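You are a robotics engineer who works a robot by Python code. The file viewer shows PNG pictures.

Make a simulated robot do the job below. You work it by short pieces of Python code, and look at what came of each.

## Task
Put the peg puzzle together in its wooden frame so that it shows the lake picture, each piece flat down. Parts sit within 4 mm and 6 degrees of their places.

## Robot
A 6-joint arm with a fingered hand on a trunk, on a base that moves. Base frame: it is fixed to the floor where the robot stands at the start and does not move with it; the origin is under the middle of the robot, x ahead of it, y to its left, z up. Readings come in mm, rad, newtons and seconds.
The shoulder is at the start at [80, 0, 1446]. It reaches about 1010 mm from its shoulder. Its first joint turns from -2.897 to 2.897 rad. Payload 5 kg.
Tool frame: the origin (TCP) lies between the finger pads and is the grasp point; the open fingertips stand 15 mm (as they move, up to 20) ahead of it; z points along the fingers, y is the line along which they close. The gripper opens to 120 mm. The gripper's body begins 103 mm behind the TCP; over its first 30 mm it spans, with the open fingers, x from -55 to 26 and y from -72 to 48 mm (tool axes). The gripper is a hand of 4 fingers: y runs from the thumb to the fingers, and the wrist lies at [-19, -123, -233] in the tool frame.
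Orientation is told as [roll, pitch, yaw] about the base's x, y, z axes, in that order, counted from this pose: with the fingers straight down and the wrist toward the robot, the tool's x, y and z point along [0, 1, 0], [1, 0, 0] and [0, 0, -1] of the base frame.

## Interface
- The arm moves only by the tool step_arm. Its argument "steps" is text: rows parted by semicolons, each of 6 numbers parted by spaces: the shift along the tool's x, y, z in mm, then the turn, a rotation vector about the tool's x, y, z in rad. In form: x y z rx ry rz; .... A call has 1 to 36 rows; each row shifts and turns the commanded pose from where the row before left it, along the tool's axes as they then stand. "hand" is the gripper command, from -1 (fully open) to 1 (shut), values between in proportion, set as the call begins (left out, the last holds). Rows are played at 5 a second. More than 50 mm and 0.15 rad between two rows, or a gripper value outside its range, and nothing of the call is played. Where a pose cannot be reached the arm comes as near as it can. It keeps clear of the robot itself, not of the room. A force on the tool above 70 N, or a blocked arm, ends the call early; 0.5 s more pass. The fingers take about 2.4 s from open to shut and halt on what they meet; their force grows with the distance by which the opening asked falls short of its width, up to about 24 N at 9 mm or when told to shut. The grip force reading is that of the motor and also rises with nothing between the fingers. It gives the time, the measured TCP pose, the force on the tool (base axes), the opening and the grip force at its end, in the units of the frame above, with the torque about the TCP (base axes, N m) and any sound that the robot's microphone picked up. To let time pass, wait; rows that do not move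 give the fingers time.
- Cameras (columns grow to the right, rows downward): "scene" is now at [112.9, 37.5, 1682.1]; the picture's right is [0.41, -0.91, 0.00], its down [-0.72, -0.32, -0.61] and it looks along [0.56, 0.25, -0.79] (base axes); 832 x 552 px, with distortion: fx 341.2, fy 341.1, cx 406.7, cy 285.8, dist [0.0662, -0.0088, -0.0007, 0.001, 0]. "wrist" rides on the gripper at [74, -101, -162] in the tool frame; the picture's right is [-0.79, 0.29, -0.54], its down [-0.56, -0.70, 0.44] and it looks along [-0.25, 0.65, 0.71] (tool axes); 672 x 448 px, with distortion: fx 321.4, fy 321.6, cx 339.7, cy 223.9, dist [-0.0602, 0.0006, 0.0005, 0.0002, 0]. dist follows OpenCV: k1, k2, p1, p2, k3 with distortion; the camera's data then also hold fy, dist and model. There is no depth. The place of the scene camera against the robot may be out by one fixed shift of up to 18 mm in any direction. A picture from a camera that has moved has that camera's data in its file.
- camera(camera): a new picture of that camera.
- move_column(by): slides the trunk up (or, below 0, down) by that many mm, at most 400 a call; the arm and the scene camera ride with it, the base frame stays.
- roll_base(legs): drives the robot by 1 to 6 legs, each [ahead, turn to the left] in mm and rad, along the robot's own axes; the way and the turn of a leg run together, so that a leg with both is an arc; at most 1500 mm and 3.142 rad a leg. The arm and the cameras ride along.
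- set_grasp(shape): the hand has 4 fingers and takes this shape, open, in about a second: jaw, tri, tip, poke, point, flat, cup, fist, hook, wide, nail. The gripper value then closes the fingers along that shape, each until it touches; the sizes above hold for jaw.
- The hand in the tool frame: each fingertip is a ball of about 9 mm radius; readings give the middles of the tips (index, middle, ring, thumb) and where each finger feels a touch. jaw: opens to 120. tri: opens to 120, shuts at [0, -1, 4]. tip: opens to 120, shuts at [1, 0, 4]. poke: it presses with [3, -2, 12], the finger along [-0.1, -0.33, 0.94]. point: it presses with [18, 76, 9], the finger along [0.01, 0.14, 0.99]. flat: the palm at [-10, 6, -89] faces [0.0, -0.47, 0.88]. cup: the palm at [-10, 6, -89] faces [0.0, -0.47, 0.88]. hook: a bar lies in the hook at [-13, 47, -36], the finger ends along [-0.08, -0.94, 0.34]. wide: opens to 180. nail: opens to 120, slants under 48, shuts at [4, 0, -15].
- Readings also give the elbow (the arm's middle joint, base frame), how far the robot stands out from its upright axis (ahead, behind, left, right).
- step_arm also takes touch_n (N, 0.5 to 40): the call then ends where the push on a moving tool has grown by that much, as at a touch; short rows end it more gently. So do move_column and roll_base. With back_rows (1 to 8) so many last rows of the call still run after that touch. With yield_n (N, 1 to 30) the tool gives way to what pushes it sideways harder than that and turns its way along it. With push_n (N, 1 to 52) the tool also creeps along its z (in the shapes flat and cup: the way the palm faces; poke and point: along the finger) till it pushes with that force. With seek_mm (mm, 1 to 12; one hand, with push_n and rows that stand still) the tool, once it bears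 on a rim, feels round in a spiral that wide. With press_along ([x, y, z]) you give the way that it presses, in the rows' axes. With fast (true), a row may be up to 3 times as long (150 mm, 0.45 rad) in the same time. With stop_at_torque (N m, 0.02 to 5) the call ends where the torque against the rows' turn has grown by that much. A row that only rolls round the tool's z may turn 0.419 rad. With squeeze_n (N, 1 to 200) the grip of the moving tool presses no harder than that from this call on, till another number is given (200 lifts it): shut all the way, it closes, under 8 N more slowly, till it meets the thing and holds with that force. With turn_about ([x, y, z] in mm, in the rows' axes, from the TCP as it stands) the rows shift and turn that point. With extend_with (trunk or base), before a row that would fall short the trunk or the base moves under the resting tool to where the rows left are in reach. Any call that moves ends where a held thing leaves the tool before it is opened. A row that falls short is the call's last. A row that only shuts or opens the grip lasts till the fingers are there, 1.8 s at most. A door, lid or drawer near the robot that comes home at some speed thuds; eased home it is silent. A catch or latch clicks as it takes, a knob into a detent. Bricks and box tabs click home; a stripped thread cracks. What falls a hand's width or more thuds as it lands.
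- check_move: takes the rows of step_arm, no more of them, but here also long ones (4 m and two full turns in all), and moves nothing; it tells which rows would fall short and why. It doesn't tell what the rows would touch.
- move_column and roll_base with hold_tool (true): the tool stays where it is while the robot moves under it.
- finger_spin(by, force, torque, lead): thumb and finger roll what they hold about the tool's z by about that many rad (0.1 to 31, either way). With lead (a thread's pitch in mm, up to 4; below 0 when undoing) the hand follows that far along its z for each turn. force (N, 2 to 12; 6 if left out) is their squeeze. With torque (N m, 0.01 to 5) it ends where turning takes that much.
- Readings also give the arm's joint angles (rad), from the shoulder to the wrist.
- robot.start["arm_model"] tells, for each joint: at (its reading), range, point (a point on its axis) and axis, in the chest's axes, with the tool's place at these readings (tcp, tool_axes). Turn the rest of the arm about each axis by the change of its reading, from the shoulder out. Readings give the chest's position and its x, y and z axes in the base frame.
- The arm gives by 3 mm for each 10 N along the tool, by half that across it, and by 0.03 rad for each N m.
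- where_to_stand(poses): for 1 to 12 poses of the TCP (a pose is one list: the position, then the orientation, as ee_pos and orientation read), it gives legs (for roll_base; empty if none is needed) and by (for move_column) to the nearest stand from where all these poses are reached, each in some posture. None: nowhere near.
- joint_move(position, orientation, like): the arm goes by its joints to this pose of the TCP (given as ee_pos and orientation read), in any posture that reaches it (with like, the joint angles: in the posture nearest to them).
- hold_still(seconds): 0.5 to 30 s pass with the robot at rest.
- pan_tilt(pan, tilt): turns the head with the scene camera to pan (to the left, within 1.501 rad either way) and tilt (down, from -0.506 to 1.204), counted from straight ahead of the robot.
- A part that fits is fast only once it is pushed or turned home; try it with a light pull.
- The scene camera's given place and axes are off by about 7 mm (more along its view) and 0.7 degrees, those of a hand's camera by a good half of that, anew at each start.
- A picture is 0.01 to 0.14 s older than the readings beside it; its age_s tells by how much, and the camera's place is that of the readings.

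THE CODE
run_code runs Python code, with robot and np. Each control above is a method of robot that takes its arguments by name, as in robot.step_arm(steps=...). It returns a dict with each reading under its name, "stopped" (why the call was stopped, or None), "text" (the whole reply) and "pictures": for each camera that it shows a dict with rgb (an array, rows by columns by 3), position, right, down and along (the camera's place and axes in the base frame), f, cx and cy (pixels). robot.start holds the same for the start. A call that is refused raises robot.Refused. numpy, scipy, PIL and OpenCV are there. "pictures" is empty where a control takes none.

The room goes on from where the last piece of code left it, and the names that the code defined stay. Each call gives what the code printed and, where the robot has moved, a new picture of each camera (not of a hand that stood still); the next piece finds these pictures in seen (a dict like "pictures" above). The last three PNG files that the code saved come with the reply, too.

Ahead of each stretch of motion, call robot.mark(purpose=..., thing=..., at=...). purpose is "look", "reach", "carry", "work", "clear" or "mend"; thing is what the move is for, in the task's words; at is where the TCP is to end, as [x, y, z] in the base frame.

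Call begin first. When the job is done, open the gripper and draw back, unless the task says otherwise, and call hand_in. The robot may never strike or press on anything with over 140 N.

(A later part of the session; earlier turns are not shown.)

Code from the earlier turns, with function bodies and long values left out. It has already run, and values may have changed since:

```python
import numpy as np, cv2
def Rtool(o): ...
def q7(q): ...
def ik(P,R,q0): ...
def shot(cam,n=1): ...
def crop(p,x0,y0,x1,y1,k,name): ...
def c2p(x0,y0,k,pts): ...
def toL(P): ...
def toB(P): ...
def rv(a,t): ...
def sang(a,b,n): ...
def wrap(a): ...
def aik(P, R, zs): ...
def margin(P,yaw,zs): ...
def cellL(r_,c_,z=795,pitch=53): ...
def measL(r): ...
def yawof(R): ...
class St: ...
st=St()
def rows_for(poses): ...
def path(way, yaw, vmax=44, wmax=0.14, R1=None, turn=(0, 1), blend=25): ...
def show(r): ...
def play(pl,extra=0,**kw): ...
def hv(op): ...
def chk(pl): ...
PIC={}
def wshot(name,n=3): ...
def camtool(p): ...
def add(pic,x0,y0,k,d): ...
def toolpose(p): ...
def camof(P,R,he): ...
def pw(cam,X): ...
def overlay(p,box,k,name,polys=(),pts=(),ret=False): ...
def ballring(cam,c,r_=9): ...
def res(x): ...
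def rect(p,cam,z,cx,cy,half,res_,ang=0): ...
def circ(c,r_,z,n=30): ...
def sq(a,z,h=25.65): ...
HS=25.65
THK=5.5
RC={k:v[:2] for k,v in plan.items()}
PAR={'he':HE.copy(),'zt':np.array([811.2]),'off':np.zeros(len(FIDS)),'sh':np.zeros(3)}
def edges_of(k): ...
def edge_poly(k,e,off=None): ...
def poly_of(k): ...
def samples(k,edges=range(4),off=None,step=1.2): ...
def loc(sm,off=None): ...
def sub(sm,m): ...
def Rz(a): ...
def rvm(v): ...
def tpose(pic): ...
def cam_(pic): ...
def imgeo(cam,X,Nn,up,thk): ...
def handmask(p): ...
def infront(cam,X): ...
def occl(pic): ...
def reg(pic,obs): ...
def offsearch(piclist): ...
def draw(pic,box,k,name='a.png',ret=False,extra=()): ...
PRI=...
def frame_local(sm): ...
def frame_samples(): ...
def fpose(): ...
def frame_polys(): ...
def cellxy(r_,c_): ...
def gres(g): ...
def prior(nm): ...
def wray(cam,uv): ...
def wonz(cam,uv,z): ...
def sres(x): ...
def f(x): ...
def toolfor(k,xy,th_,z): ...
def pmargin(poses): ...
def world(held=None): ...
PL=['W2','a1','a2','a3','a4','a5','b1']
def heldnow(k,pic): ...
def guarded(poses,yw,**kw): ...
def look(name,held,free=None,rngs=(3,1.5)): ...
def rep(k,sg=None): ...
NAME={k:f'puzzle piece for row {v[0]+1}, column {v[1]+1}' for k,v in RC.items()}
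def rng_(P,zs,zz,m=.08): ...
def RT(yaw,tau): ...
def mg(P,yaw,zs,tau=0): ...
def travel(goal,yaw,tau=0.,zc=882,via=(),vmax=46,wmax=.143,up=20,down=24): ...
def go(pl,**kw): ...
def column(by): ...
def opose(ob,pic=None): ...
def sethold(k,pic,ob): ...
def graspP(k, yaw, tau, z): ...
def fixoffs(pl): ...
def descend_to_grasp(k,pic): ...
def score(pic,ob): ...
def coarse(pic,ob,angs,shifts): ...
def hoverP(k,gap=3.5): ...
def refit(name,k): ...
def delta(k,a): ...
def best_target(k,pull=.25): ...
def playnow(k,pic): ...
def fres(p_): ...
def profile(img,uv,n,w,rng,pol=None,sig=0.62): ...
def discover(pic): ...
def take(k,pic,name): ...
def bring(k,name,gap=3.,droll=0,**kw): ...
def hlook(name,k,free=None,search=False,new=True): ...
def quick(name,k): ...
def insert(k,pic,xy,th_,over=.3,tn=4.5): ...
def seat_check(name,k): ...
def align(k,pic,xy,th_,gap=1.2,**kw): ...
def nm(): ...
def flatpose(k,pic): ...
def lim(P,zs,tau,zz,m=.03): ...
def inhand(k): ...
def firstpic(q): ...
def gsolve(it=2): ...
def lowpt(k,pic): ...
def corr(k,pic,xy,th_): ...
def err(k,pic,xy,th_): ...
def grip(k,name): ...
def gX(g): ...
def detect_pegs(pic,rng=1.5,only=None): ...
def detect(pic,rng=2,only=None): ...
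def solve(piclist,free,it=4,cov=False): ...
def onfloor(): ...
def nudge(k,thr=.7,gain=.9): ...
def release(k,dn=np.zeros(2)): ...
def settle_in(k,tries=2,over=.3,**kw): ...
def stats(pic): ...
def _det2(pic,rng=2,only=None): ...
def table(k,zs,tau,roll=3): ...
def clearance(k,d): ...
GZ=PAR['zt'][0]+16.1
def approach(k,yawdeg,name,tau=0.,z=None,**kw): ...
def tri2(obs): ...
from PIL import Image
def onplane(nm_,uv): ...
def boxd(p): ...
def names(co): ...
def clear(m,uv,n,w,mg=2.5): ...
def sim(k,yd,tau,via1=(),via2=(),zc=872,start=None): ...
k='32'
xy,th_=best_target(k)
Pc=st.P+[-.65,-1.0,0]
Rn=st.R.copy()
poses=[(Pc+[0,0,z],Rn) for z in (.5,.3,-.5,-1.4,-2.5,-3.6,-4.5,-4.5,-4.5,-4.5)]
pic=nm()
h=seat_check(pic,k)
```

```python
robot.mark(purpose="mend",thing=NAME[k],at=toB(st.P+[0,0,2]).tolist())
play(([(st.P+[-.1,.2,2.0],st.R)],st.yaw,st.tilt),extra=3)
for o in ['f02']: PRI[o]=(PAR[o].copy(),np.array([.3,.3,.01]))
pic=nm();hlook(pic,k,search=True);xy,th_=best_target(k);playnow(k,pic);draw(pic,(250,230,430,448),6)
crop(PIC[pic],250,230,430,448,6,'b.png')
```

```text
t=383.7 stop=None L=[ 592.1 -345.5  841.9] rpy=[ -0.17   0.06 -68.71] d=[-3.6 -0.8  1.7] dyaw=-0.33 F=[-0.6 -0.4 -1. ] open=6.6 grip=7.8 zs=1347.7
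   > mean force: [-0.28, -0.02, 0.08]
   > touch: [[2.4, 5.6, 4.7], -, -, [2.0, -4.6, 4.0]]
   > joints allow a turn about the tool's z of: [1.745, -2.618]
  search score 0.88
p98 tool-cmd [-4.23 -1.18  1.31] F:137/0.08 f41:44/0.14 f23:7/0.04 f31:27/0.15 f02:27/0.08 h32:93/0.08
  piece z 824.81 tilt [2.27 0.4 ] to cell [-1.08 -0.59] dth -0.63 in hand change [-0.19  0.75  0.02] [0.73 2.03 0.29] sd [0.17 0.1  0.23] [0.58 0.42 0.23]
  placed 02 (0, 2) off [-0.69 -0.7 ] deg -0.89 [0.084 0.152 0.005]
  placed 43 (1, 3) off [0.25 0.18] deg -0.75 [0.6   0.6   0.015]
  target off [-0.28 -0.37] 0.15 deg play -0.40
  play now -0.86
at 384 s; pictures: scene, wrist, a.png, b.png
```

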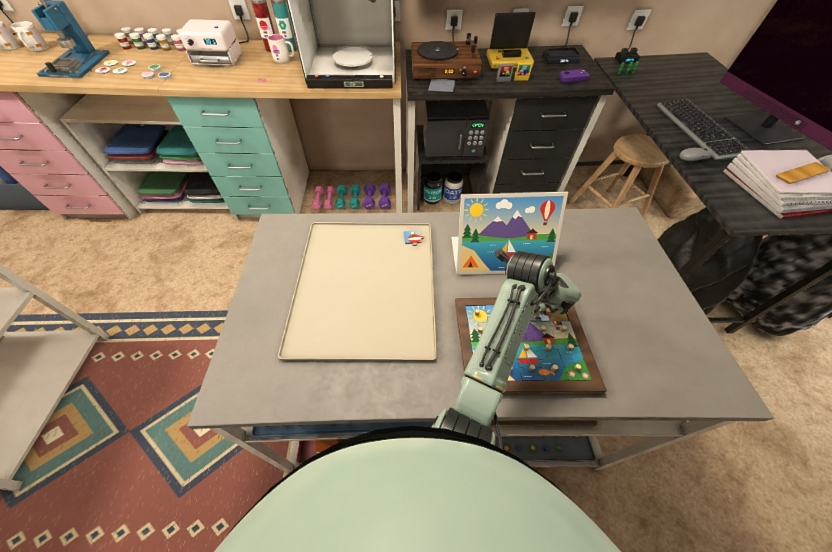

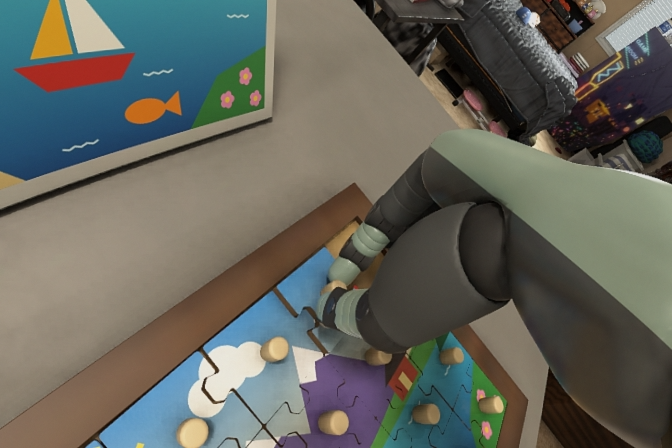

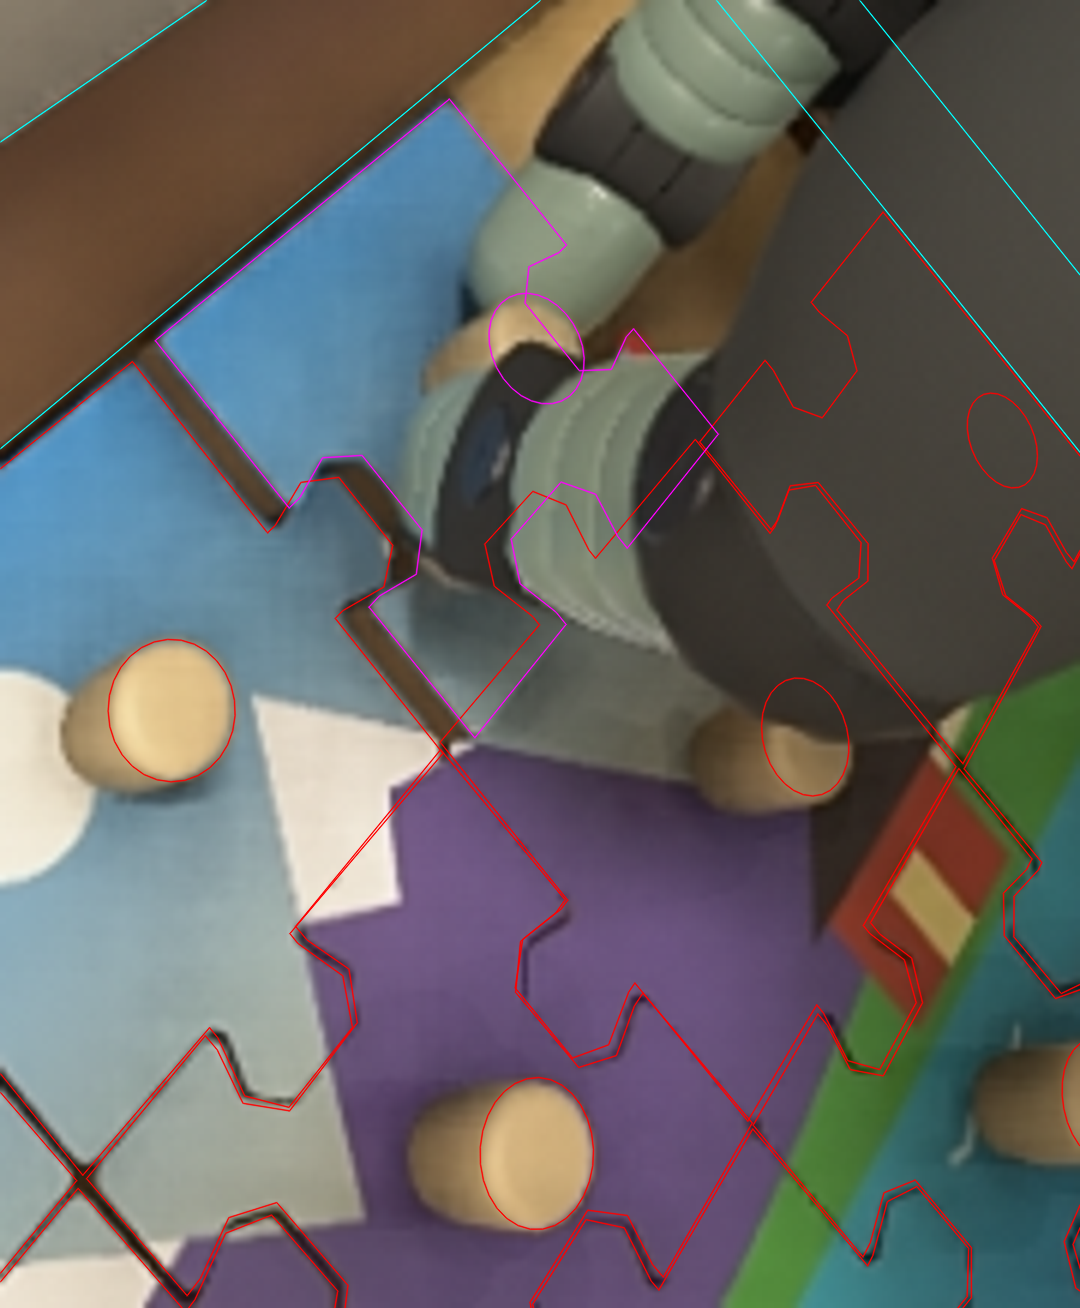

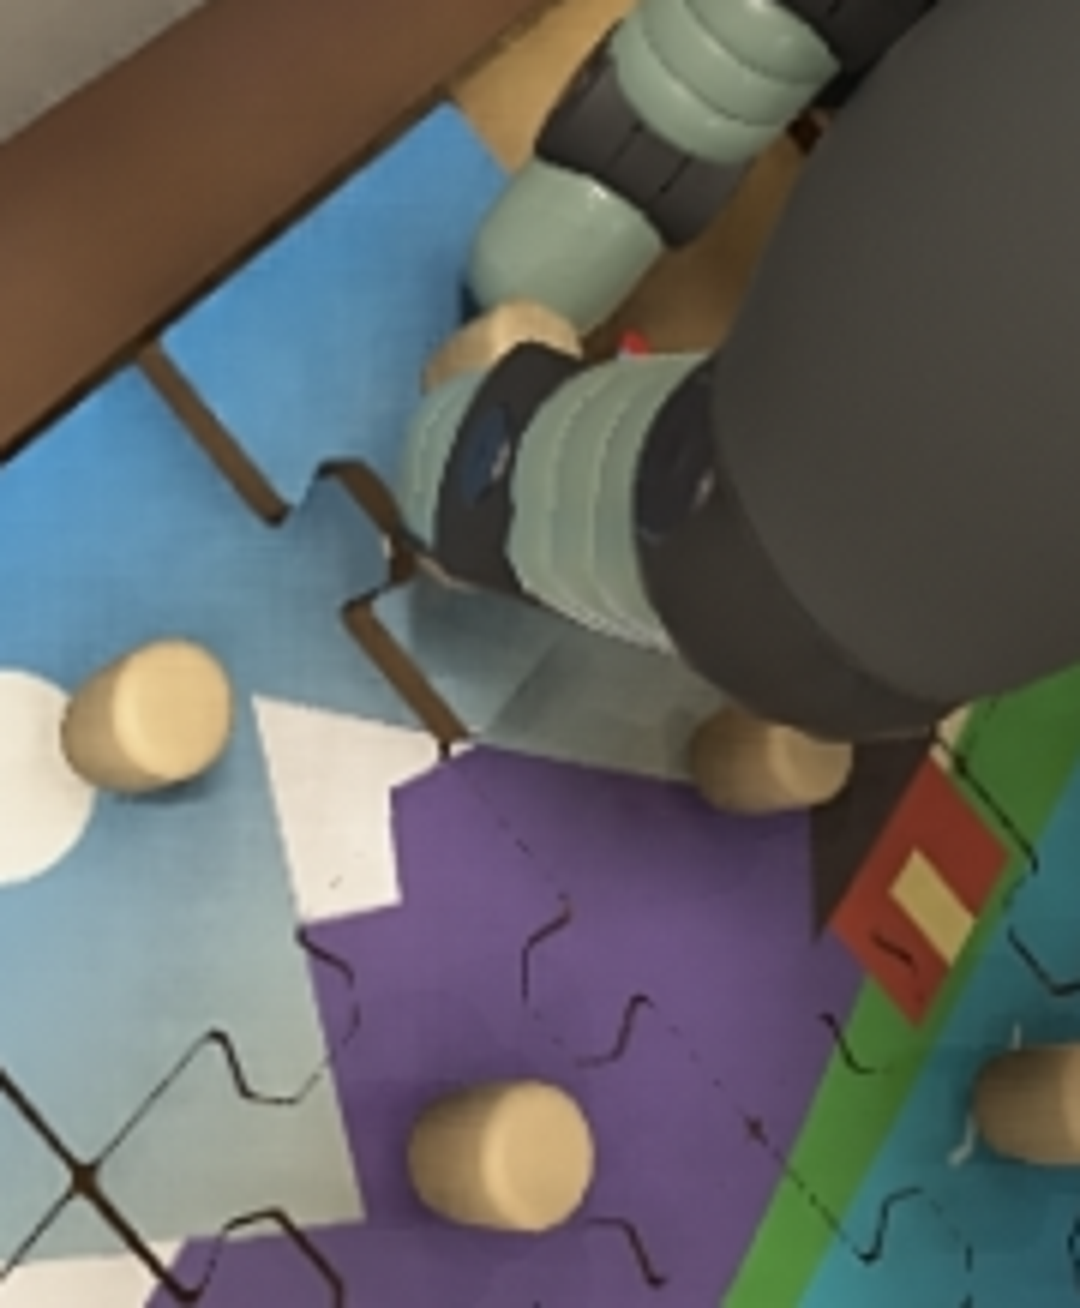

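```python
print(THK,PAR['sh'],HS,PAR['fz'])
ims=[]
for pn in ['p98']:
    cam=cam_(pn);P,R=opose('h'+k,pn);q=poly_of(k)
    ex=[(pw(cam,np.c_[q,np.full(len(q),-THK)]@R.T+P),(0,255,0))]
    a_=draw(pn,(266,278,334,362),14,ret=True,extra=ex)
    b_=cv2.resize(PIC[pn]['rgb'][278:362,266:334],None,fx=14,fy=14,interpolation=cv2.INTER_CUBIC)
    Image.fromarray(np.hstack([np.array(a_),b_])).save('a.png')
print(cam[0])
```

```text
5.5 [ 0.081 -0.015  0.25 ] 25.65 [819.893 820.148]
[ 623.375 -223.662 1001.406]
at 384 s; pictures: a.png
```

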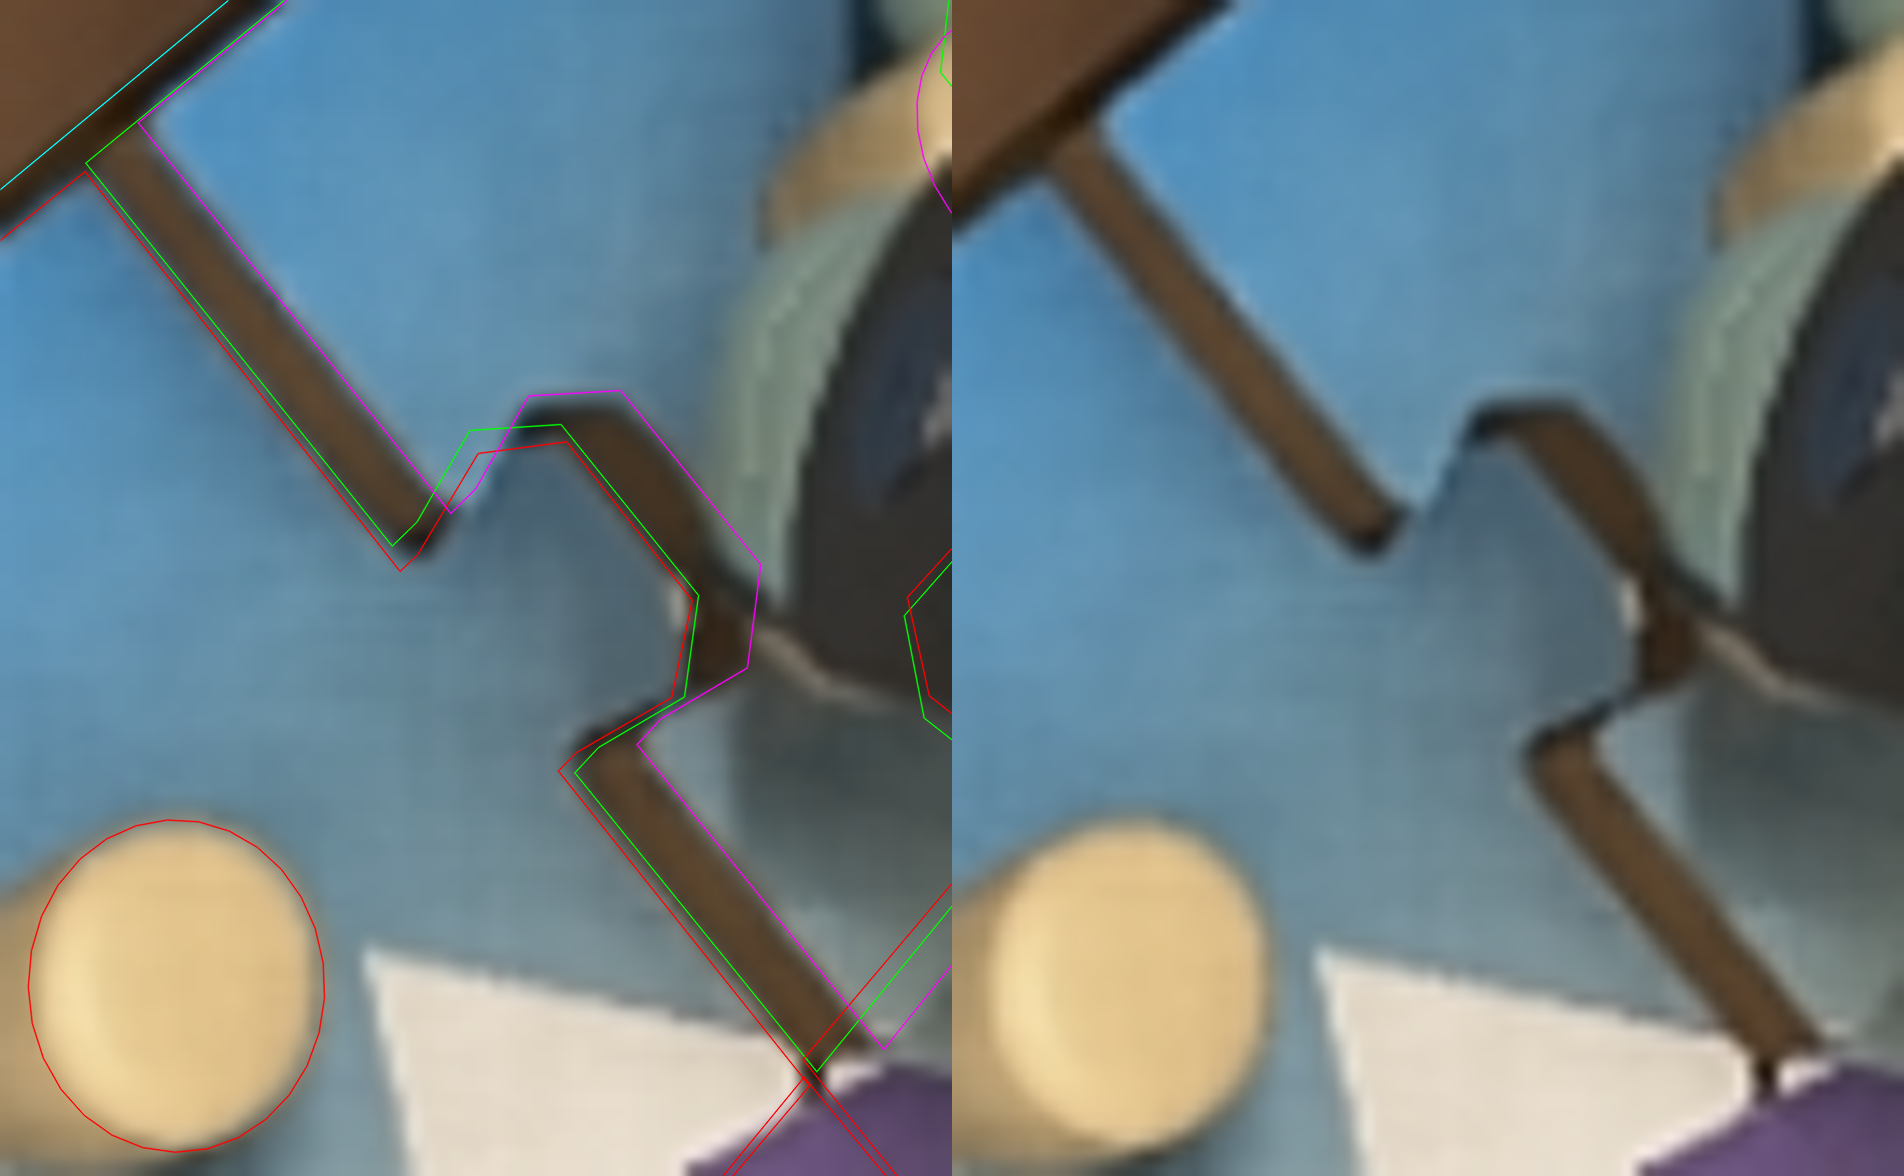

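```python
robot.mark(purpose="carry",thing=NAME[k],at=toB(st.P+[-.3,0,-5.4]).tolist())
W=[(-.3,0,-.5),(-.55,-.2,-1.),(-.65,.15,-1.5),(-.3,.4,-1.9),(0,.1,-2.3),(-.25,0,-2.8),(-.25,0,-3.7),(-.25,0,-4.6)]+[(-.25,0,-5.4)]*4
poses=[(st.P+np.array(w),st.R.copy()) for w in W]
st.d0=np.array([-4.3,-1.9,2.2]);r=guarded(poses,st.yaw,touch_n=6)
for o in ['f02']: PRI[o]=(PAR[o].copy(),np.array([.6,.6,.015]))
pic=nm();h=seat_check(pic,k);print('ABOVE SEAT %.2f'%h);draw(pic,(200,200,415,400),6)
```

```text
t=386.3 stop=None L=[ 591.6 -347.6  836.2] rpy=[ -0.17  -0.06 -68.71] d=[-3.9 -2.9  1.4] dyaw=-0.33 F=[-0.7  0.7  0.1] open=6.6 grip=7.9 zs=1347.7
   > mean force: [0.14, -0.41, 0.5]
   > touch: [[2.0, 5.9, 4.1], -, -, [2.6, -5.7, 3.2]]
   > joints allow a turn about the tool's z of: [1.745, -2.618]
p99 tool-cmd [-3.86 -2.59  1.55] F:142/0.07 f41:41/0.09 f23:8/0.17 f31:27/0.23 f02:27/0.07 h32:93/0.17
  piece z 819.64 tilt [-1.26  0.04] to cell [-0.95 -1.63] dth -0.64 in hand change [-0.55  0.89  0.02] [-0.25 -1.31  0.01] sd [0.23 0.17 0.24] [0.97 0.55 0.5 ]
  placed 02 (0, 2) off [-0.52 -0.5 ] deg -0.54 [0.086 0.163 0.006]
  placed 43 (1, 3) off [0.25 0.18] deg -0.75 [0.6   0.6   0.015]
ABOVE SEAT -0.50
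at 386 s; pictures: scene, wrist, a.png
```

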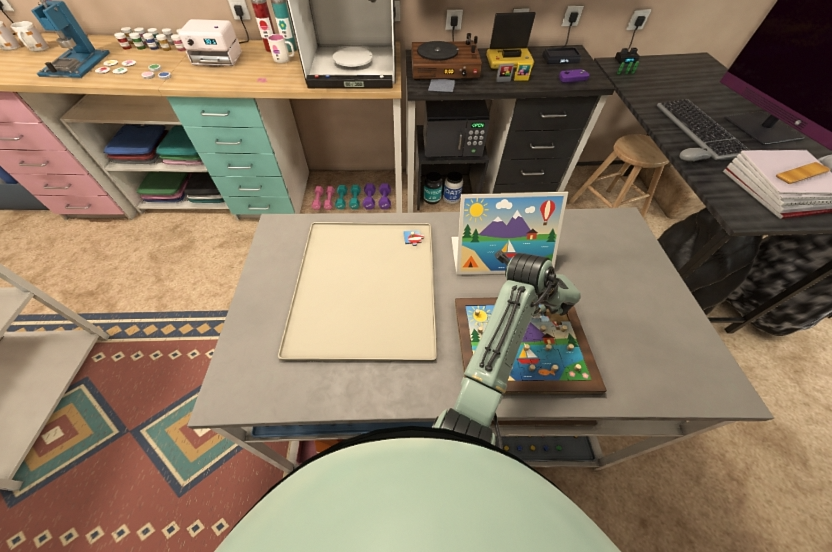

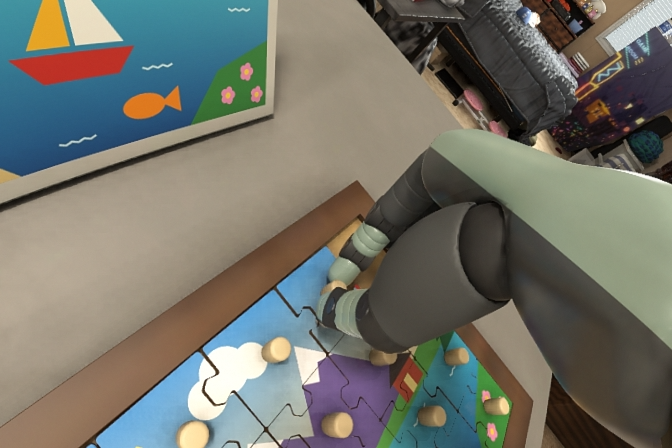

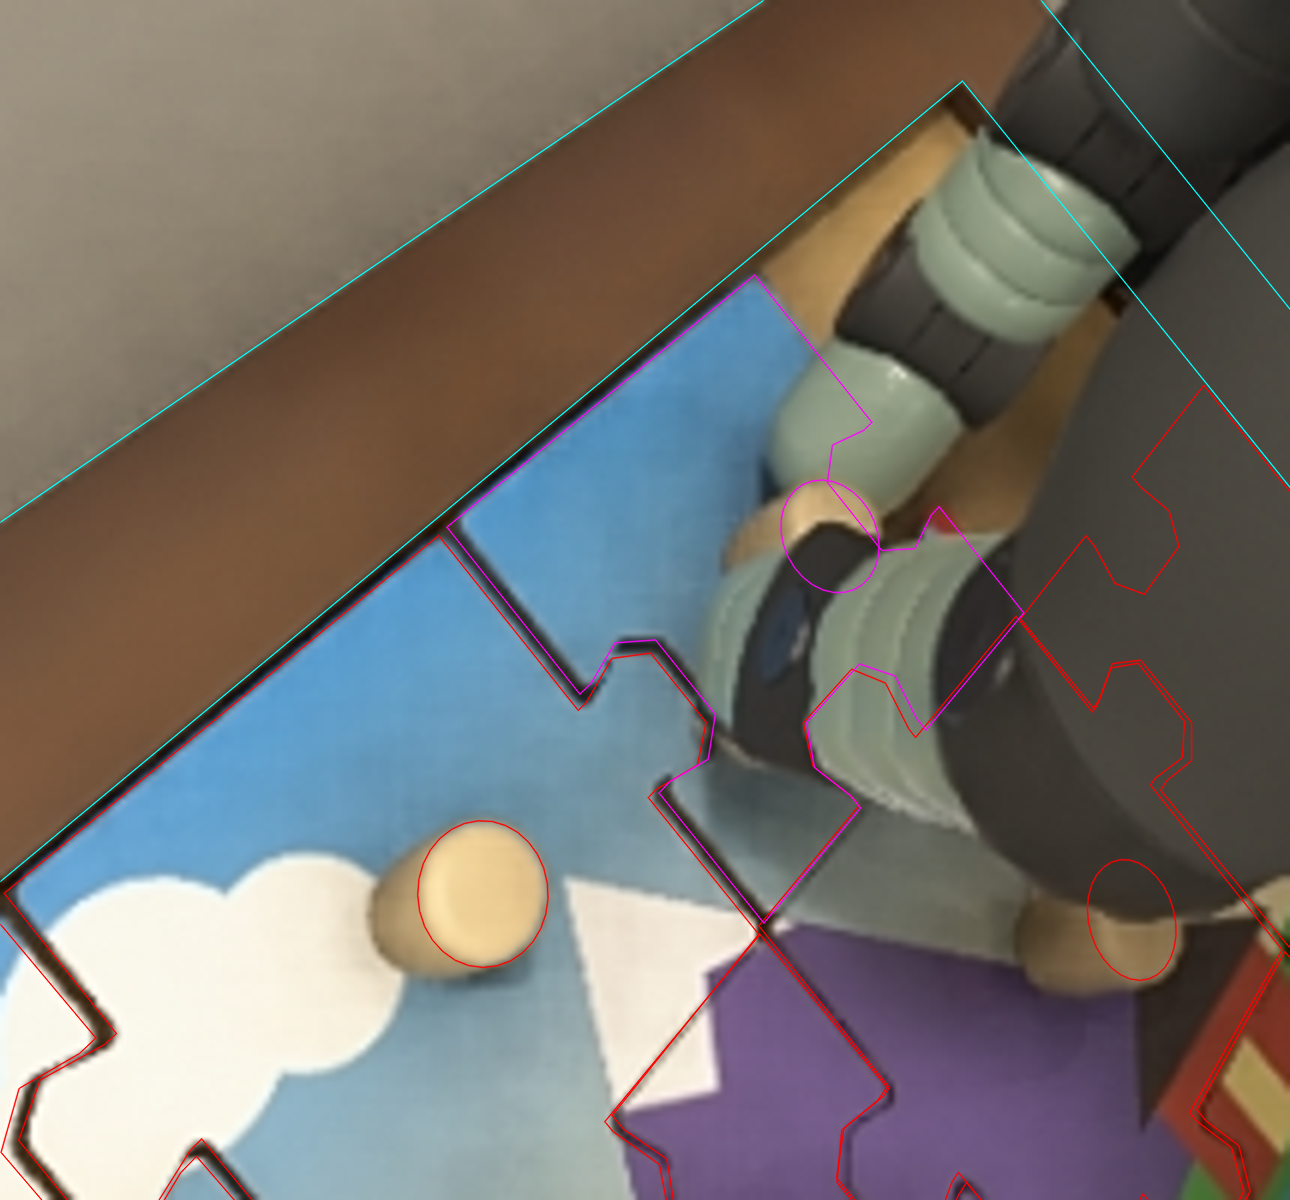

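```python
robot.mark(purpose="work",thing=NAME[k],at=toB(st.P+[.4,1.7,0]).tolist())
play(([(st.P+[.2,.9,0],st.R),(st.P+[.4,1.7,0],st.R)],st.yaw,st.tilt),extra=2)
PAR['f43'][:2]+=[-.7,0]
for o in ['f02','f43']: PRI[o]=(PAR[o].copy(),np.array([.8,.8,.015]))
pic=nm();hlook(pic,k);print(flatpose(k,pic)[0][:2]-cellxy(*RC[k]));draw(pic,(200,200,415,400),6)
```

```text
t=387.2 stop=None L=[ 591.3 -344.7  836.7] rpy=[ -0.17  -0.06 -68.77] d=[-4.6 -1.7  1.9] dyaw=-0.39 F=[-0.8 -0.6  0.5] open=6.6 grip=7.4 zs=1347.7
   > mean force: [-0.2, -0.08, 0.12]
   > touch: [[1.9, 6.2, 4.5], -, -, [2.3, -5.0, 4.0]]
   > joints allow a turn about the tool's z of: [1.745, -2.618]
p100 tool-cmd [-4.35 -2.41  1.66] F:143/0.08 f41:42/0.10 f23:5/0.15 f31:27/0.19 f02:26/0.09 h32:90/0.08
  piece z 819.77 tilt [0.06 0.27] to cell [-0.91 -0.54] dth -1.35 in hand change [0.24 0.72 0.02] [ 0.01 -0.04 -0.72] sd [0.22 0.17 0.24] [0.95 0.52 0.49]
  placed 02 (0, 2) off [-0.35  0.06] deg -0.62 [0.089 0.165 0.006]
  placed 43 (1, 3) off [-0.45  0.18] deg -0.75 [0.8   0.8   0.015]
[-0.845 -0.278]
at 387 s; pictures: scene, wrist, a.png
```

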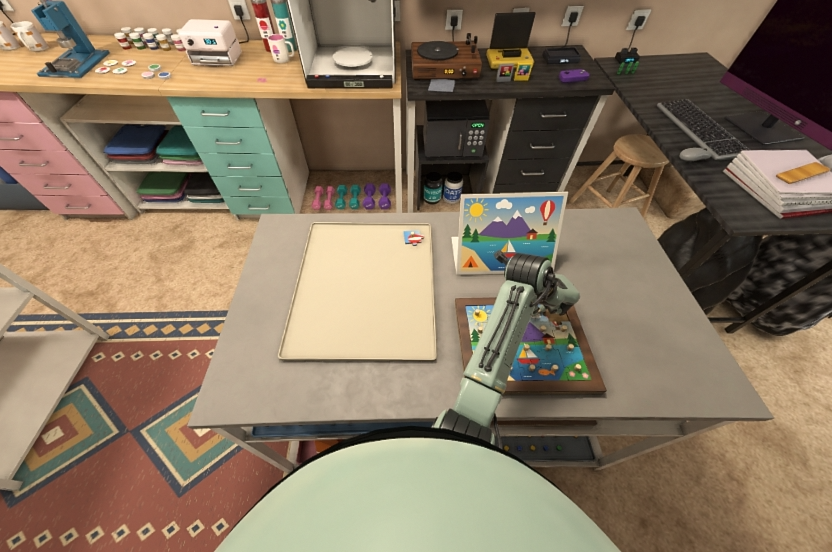

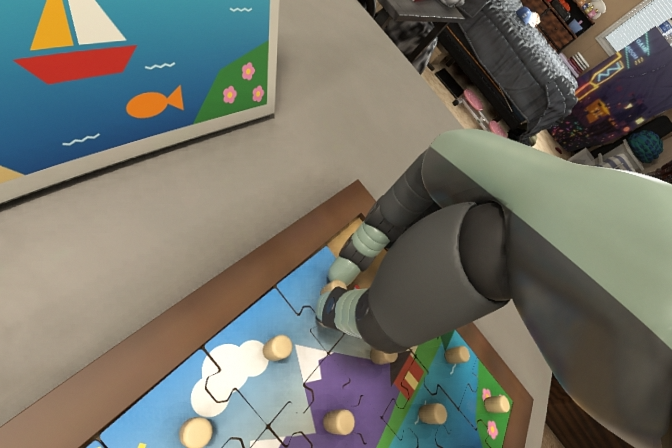

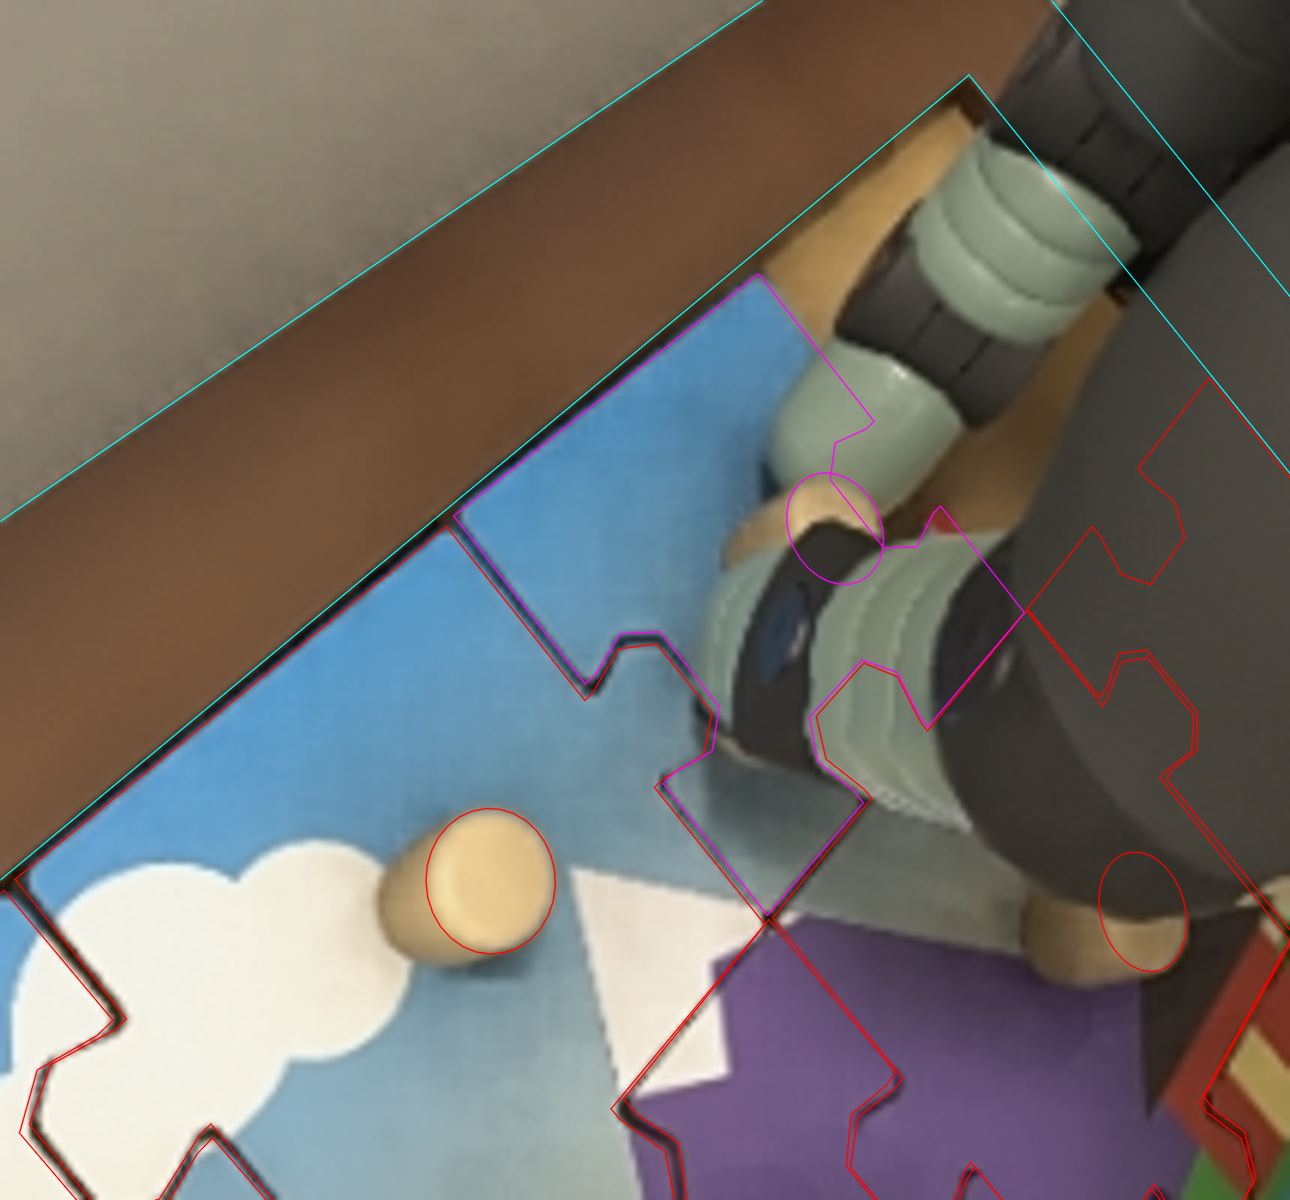

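```python
robot.mark(purpose="work",thing=NAME[k],at=toB(st.P+[.6,.5,0]).tolist())
y2=st.yaw+np.radians(2.1)
play(([(st.P+[.3,.25,0],RT(st.yaw+np.radians(1.1),0)),(st.P+[.6,.5,0],RT(y2,0))],y2,st.tilt),extra=2)
for o in ['f02','f43']: PRI[o]=(PAR[o].copy(),np.array([.8,.8,.015]))
pic=nm();hlook(pic,k,search=True);print(flatpose(k,pic)[0][:2]-cellxy(*RC[k]));draw(pic,(200,200,415,400),6)
```

```text
t=388.1 stop=None L=[ 592.2 -344.9  837.5] rpy=[ -0.23   0.   -66.59] d=[-4.2 -2.4  2.7] dyaw=-0.31 F=[ 0.4  0.5 -0.4] open=6.6 grip=7.6 zs=1347.7
   > mean force: [0.14, 0.11, 0.18]
   > touch: [[1.9, 6.1, 4.6], -, -, [2.0, -4.8, 4.2]]
   > joints allow a turn about the tool's z of: [1.745, -2.618]
  search score 0.58
p101 tool-cmd [-3.86 -2.39  1.7 ] F:136/0.08 f41:37/0.11 f23:8/0.23 f31:27/0.27 f02:26/0.05 h32:91/0.07
  piece z 819.80 tilt [0.24 0.19] to cell [0.24 0.2 ] dth -0.32 in hand change [0.15 0.83 0.01] [ 0.14  0.09 -1.13] sd [0.22 0.15 0.24] [0.92 0.51 0.45]
  placed 02 (0, 2) off [-0.07  0.7 ] deg -0.10 [0.08  0.166 0.005]
  placed 43 (1, 3) off [-0.45  0.18] deg -0.75 [0.8   0.8   0.015]
[0.286 0.443]
at 388 s; pictures: scene, wrist, a.png
```

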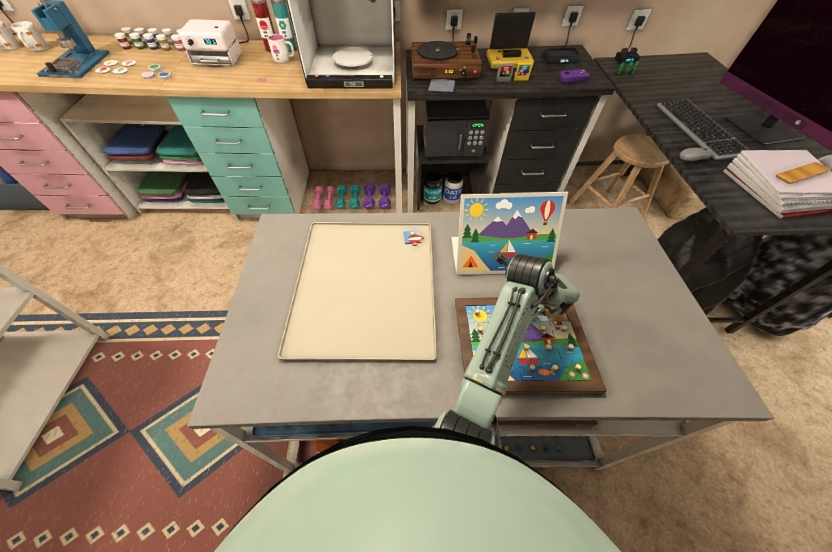

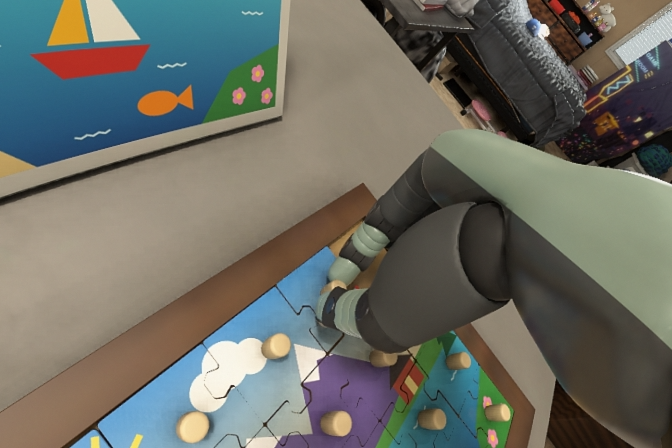

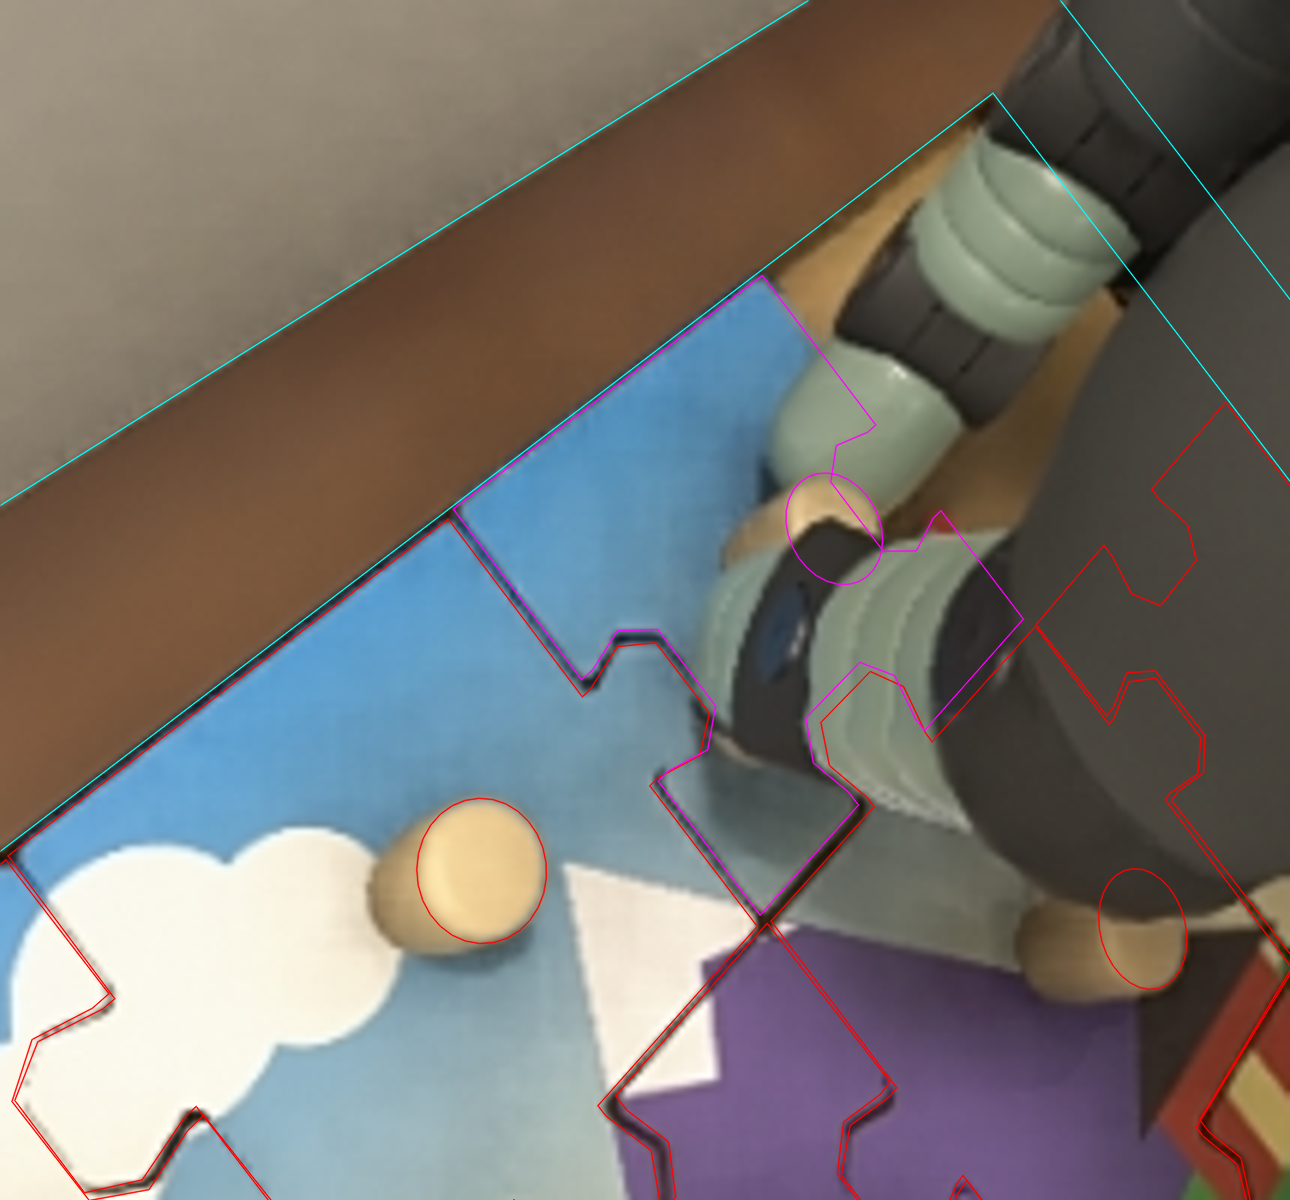

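```python
release(k); sg=gsolve()
k='03'
for yd in (-14,-10,-6,-2): sim(k,yd,0,via1=[(590,-20,872)],via2=[(580,-20,876)],zc=868)
for yd in (-20,-15): sim(k,yd,8,via1=[(590,-20,872)],via2=[(580,-20,876)],zc=868)
hm=handmask(PIC[PL[-1]]);q=poly_of(k);X=np.c_[q@Rz(PAR['F'][2])[:2,:2].T+cellxy(*RC[k]),np.full(len(q),820)]
for y in (-280,-240,-200,-160):
    for yd in (-50,-35,-20,-10):
        cam=camof(np.array([590,y,872.]),RT(np.radians(yd),0),PAR['he']);uv=pw(cam,X).round().astype(int)
        ins=(uv[:,0]>2)&(uv[:,0]<670)&(uv[:,1]>2)&(uv[:,1]<446);vis=ins&(hm[np.clip(uv[:,1],0,447),np.clip(uv[:,0],0,671)]==0)
        print(y,yd,uv.mean(0).round(),vis.mean().round(2))
```

```text
t=389.8 stop=None L=[ 592.2 -344.9  837.3] rpy=[ -0.23   0.11 -66.59] d=[-4.3 -2.4  2.5] dyaw=-0.31 F=[ 1.  -0.7  0.3] open=24.1 grip=0.0 zs=1347.7
   > mean force: [-0.14, -0.1, 0.11]
   > joints allow a turn about the tool's z of: [1.745, -2.618]
p102 F:135/0.08 f41:36/0.08 f23:9/0.16 f31:27/0.12 f02:27/0.05 f32:32/0.06
  placed 32 (0, 3) off [-0.05  0.54] deg -0.10 [0.11  0.305 0.006]
  placed 02 (0, 2) off [-0.01  0.7 ] deg -0.07 
  placed 43 (1, 3) off [-0.45  0.18] deg -0.75 
he [-0.278 -1.277  1.86 ] [-0.052  0.349  0.393] zt [811.042] F [ 516.135 -293.286    0.008] [104.315 130.304  24.542] [819.922 820.184]
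 placed: (3, 0):(-0.39,0.41,-0.34) (3, 1):(-0.12,0.18,0.19) (3, 2):(0.45,-0.05,-0.33) (3, 3):(-0.03,0.19,0.24) (3, 4):(0.37,-0.13,1.07) (2, 0):(-0.34,0.06,0.07) (2, 1):(-0.05,0.28,0.28) (2, 2):(0.44,0.02,-0.20) (2, 3):(0.15,0.51,-0.40) (2, 4):(0.00,0.09,0.58) (1, 0):(-1.13,-0.02,0.36) (1, 1):(-0.17,-0.21,0.38) (1, 2):(-0.07,-0.18,0.10) (1, 3):(-0.44,0.18,-0.74) (1, 4):(-0.53,0.18,0.23) (0, 0):(-1.51,0.21,1.12) (0, 1):(-0.39,-0.10,0.71) (0, 2):(-0.02,0.70,-0.03) (0, 3):(-0.07,0.58,-0.05)
03 [888.  -25.7   1.7] yaw -14 -> -110 tau 0 | rows 19 20 clear [ 35. 150. 110.] [ 31.  83. 113.] margin 0.10 0.13
03 [888.  -25.7   1.7] yaw -10 -> -106 tau 0 | rows 19 20 clear [ 37. 150. 103.] [ 32.  87. 106.] margin 0.10 0.13
03 [888.  -25.7   1.7] yaw -6 -> -102 tau 0 | rows 19 20 clear [ 38. 150.  96.] [ 34.  92. 100.] margin 0.10 0.13
03 [888.  -25.7   1.7] yaw -2 -> -98 tau 0 | rows 19 20 clear [ 40. 150.  89.] [35. 97. 93.] margin 0.09 0.12
03 [888.  -25.7   1.7] yaw -20 -> -116 tau 8 | rows 19 20 clear [ 21. 150.  98.] [ 15.  99. 101.] margin 0.16 0.20
03 [888.  -25.7   1.7] yaw -15 -> -111 tau 8 | rows 19 20 clear [ 24. 150.  89.] [ 19. 105.  92.] margin 0.15 0.18
-280 -50 [396. 278.] 0.0
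-280 -35 [406. 306.] 0.0
-280 -20 [410. 337.] 0.0
-280 -10 [410. 359.] 0.42
-240 -50 [420. 267.] 0.0
-240 -35 [433. 303.] 0.0
-240 -20 [441. 342.] 0.42
-240 -10 [442. 370.] 0.58
-200 -50 [440. 257.] 0.0
-200 -35 [457. 299.] 0.0
-200 -20 [468. 346.] 0.5
-200 -10 [472. 381.] 0.92
-160 -50 [457. 249.] 0.0
-160 -35 [478. 297.] 0.0
-160 -20 [492. 350.] 0.88
-160 -10 [498. 390.] 1.0
at 390 s; pictures: scene, wrist, b.png
```

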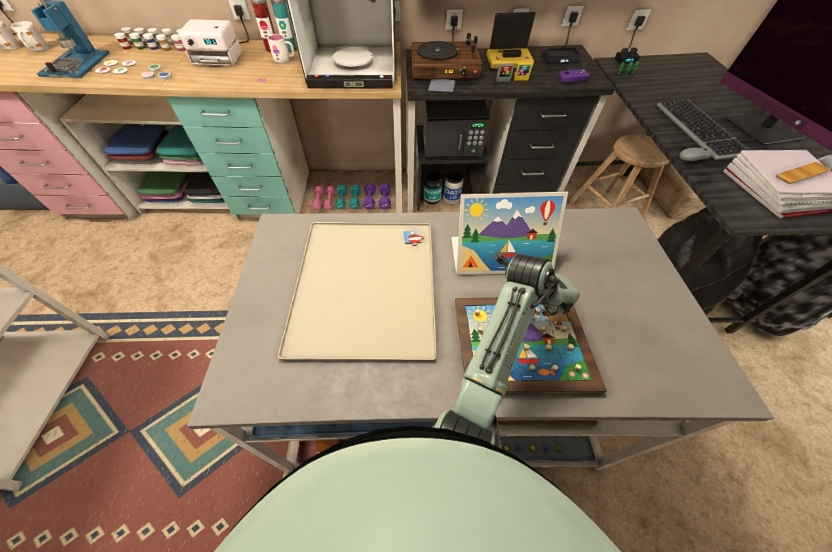

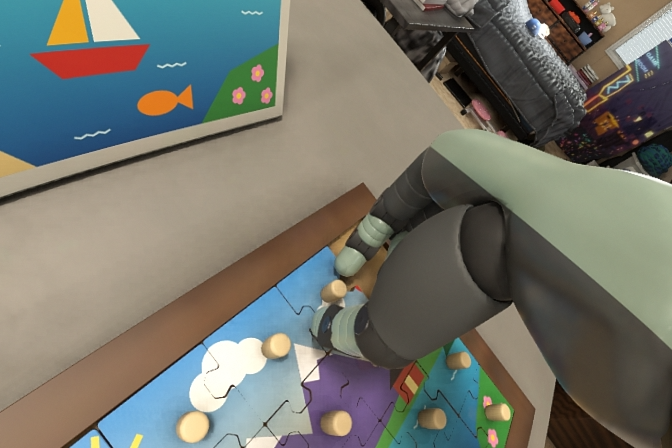

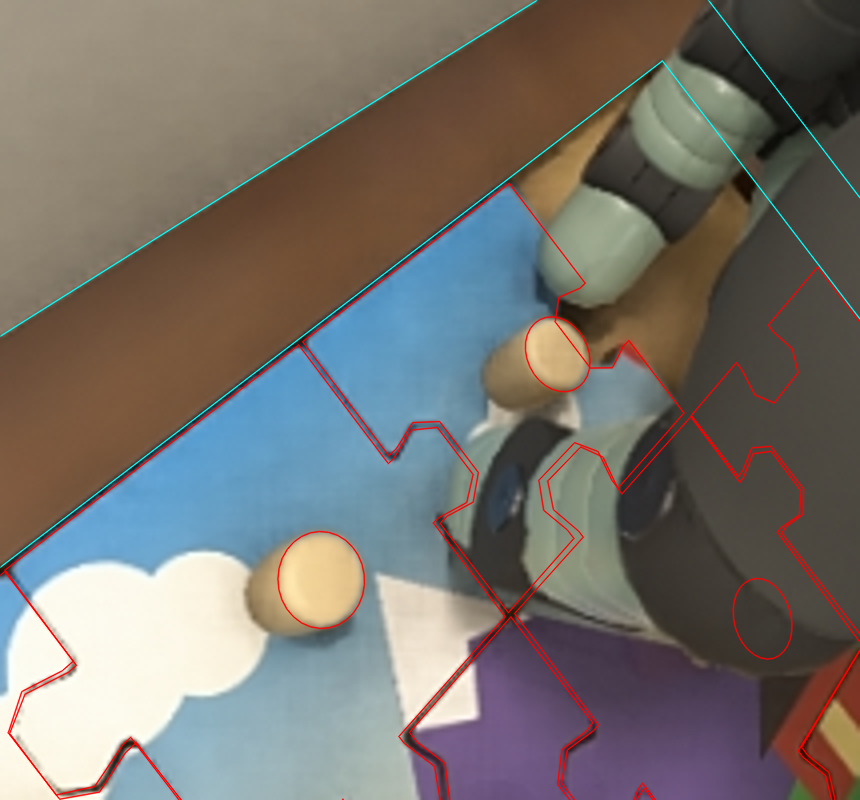

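```python
k='03';yw=np.radians(-10)
robot.mark(purpose="reach",thing=NAME[k],at=toB(graspP(k,yw,0,GZ)).tolist())
go(travel([590,-175,868],yw,0,zc=868),extra=2)
near=['f10','f32','f43','f02','f11','f31','f12','f13','f30']
for o in near: PRI[o]=(PAR[o].copy(),np.array([.6,.6,.015]))
look(nm(),None,free=near,rngs=(4,2,1.5))
for o in near: rep(o[1:]);PRI[o]=(PAR[o].copy(),np.array([.2,.2,.006]))
draw(PL[-1],(250,300,560,448),5)
```

```text
rows 10 margin 0.45 
t=392.3 stop=None L=[ 586.8 -176.7  869.9] rpy=[ -0.23  -0.23 -10.2 ] d=[-3.2 -1.7  1.9] dyaw=-0.20 F=[-0.2 -0.2  0.4] open=24.0 grip=0.1 zs=1347.7
   > mean force: [0.0, -0.53, 0.02]
   > joints allow a turn about the tool's z of: [1.571, -1.396]
p103 tool [ 586.38 -176.71  869.65] minus cmd [-3.62 -1.71  1.65] F:98/0.10 f20:8/0.18 f30:27/0.11 f10:41/0.15 f13:50/0.08 f32:21/0.16
  placed 10 (1, 4) off [-0.66 -0.32] deg 0.09 
  placed 32 (0, 3) off [0.04 0.77] deg -0.31 
  placed 43 (1, 3) off [-0.82  0.3 ] deg -0.74 
  placed 02 (0, 2) off [-0.02  0.7 ] deg -0.03 
  placed 11 (1, 2) off [-0.12  0.3 ] deg 0.10 
  placed 31 (0, 1) off [-0.39 -0.1 ] deg 0.71 
  placed 12 (1, 1) off [-0.23 -0.1 ] deg 0.38 
  placed 13 (0, 0) off [-1.44  0.19] deg 1.05 
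  placed 30 (1, 0) off [-1.19 -0.01] deg 0.46
at 392 s; pictures: scene, wrist, a.png
```

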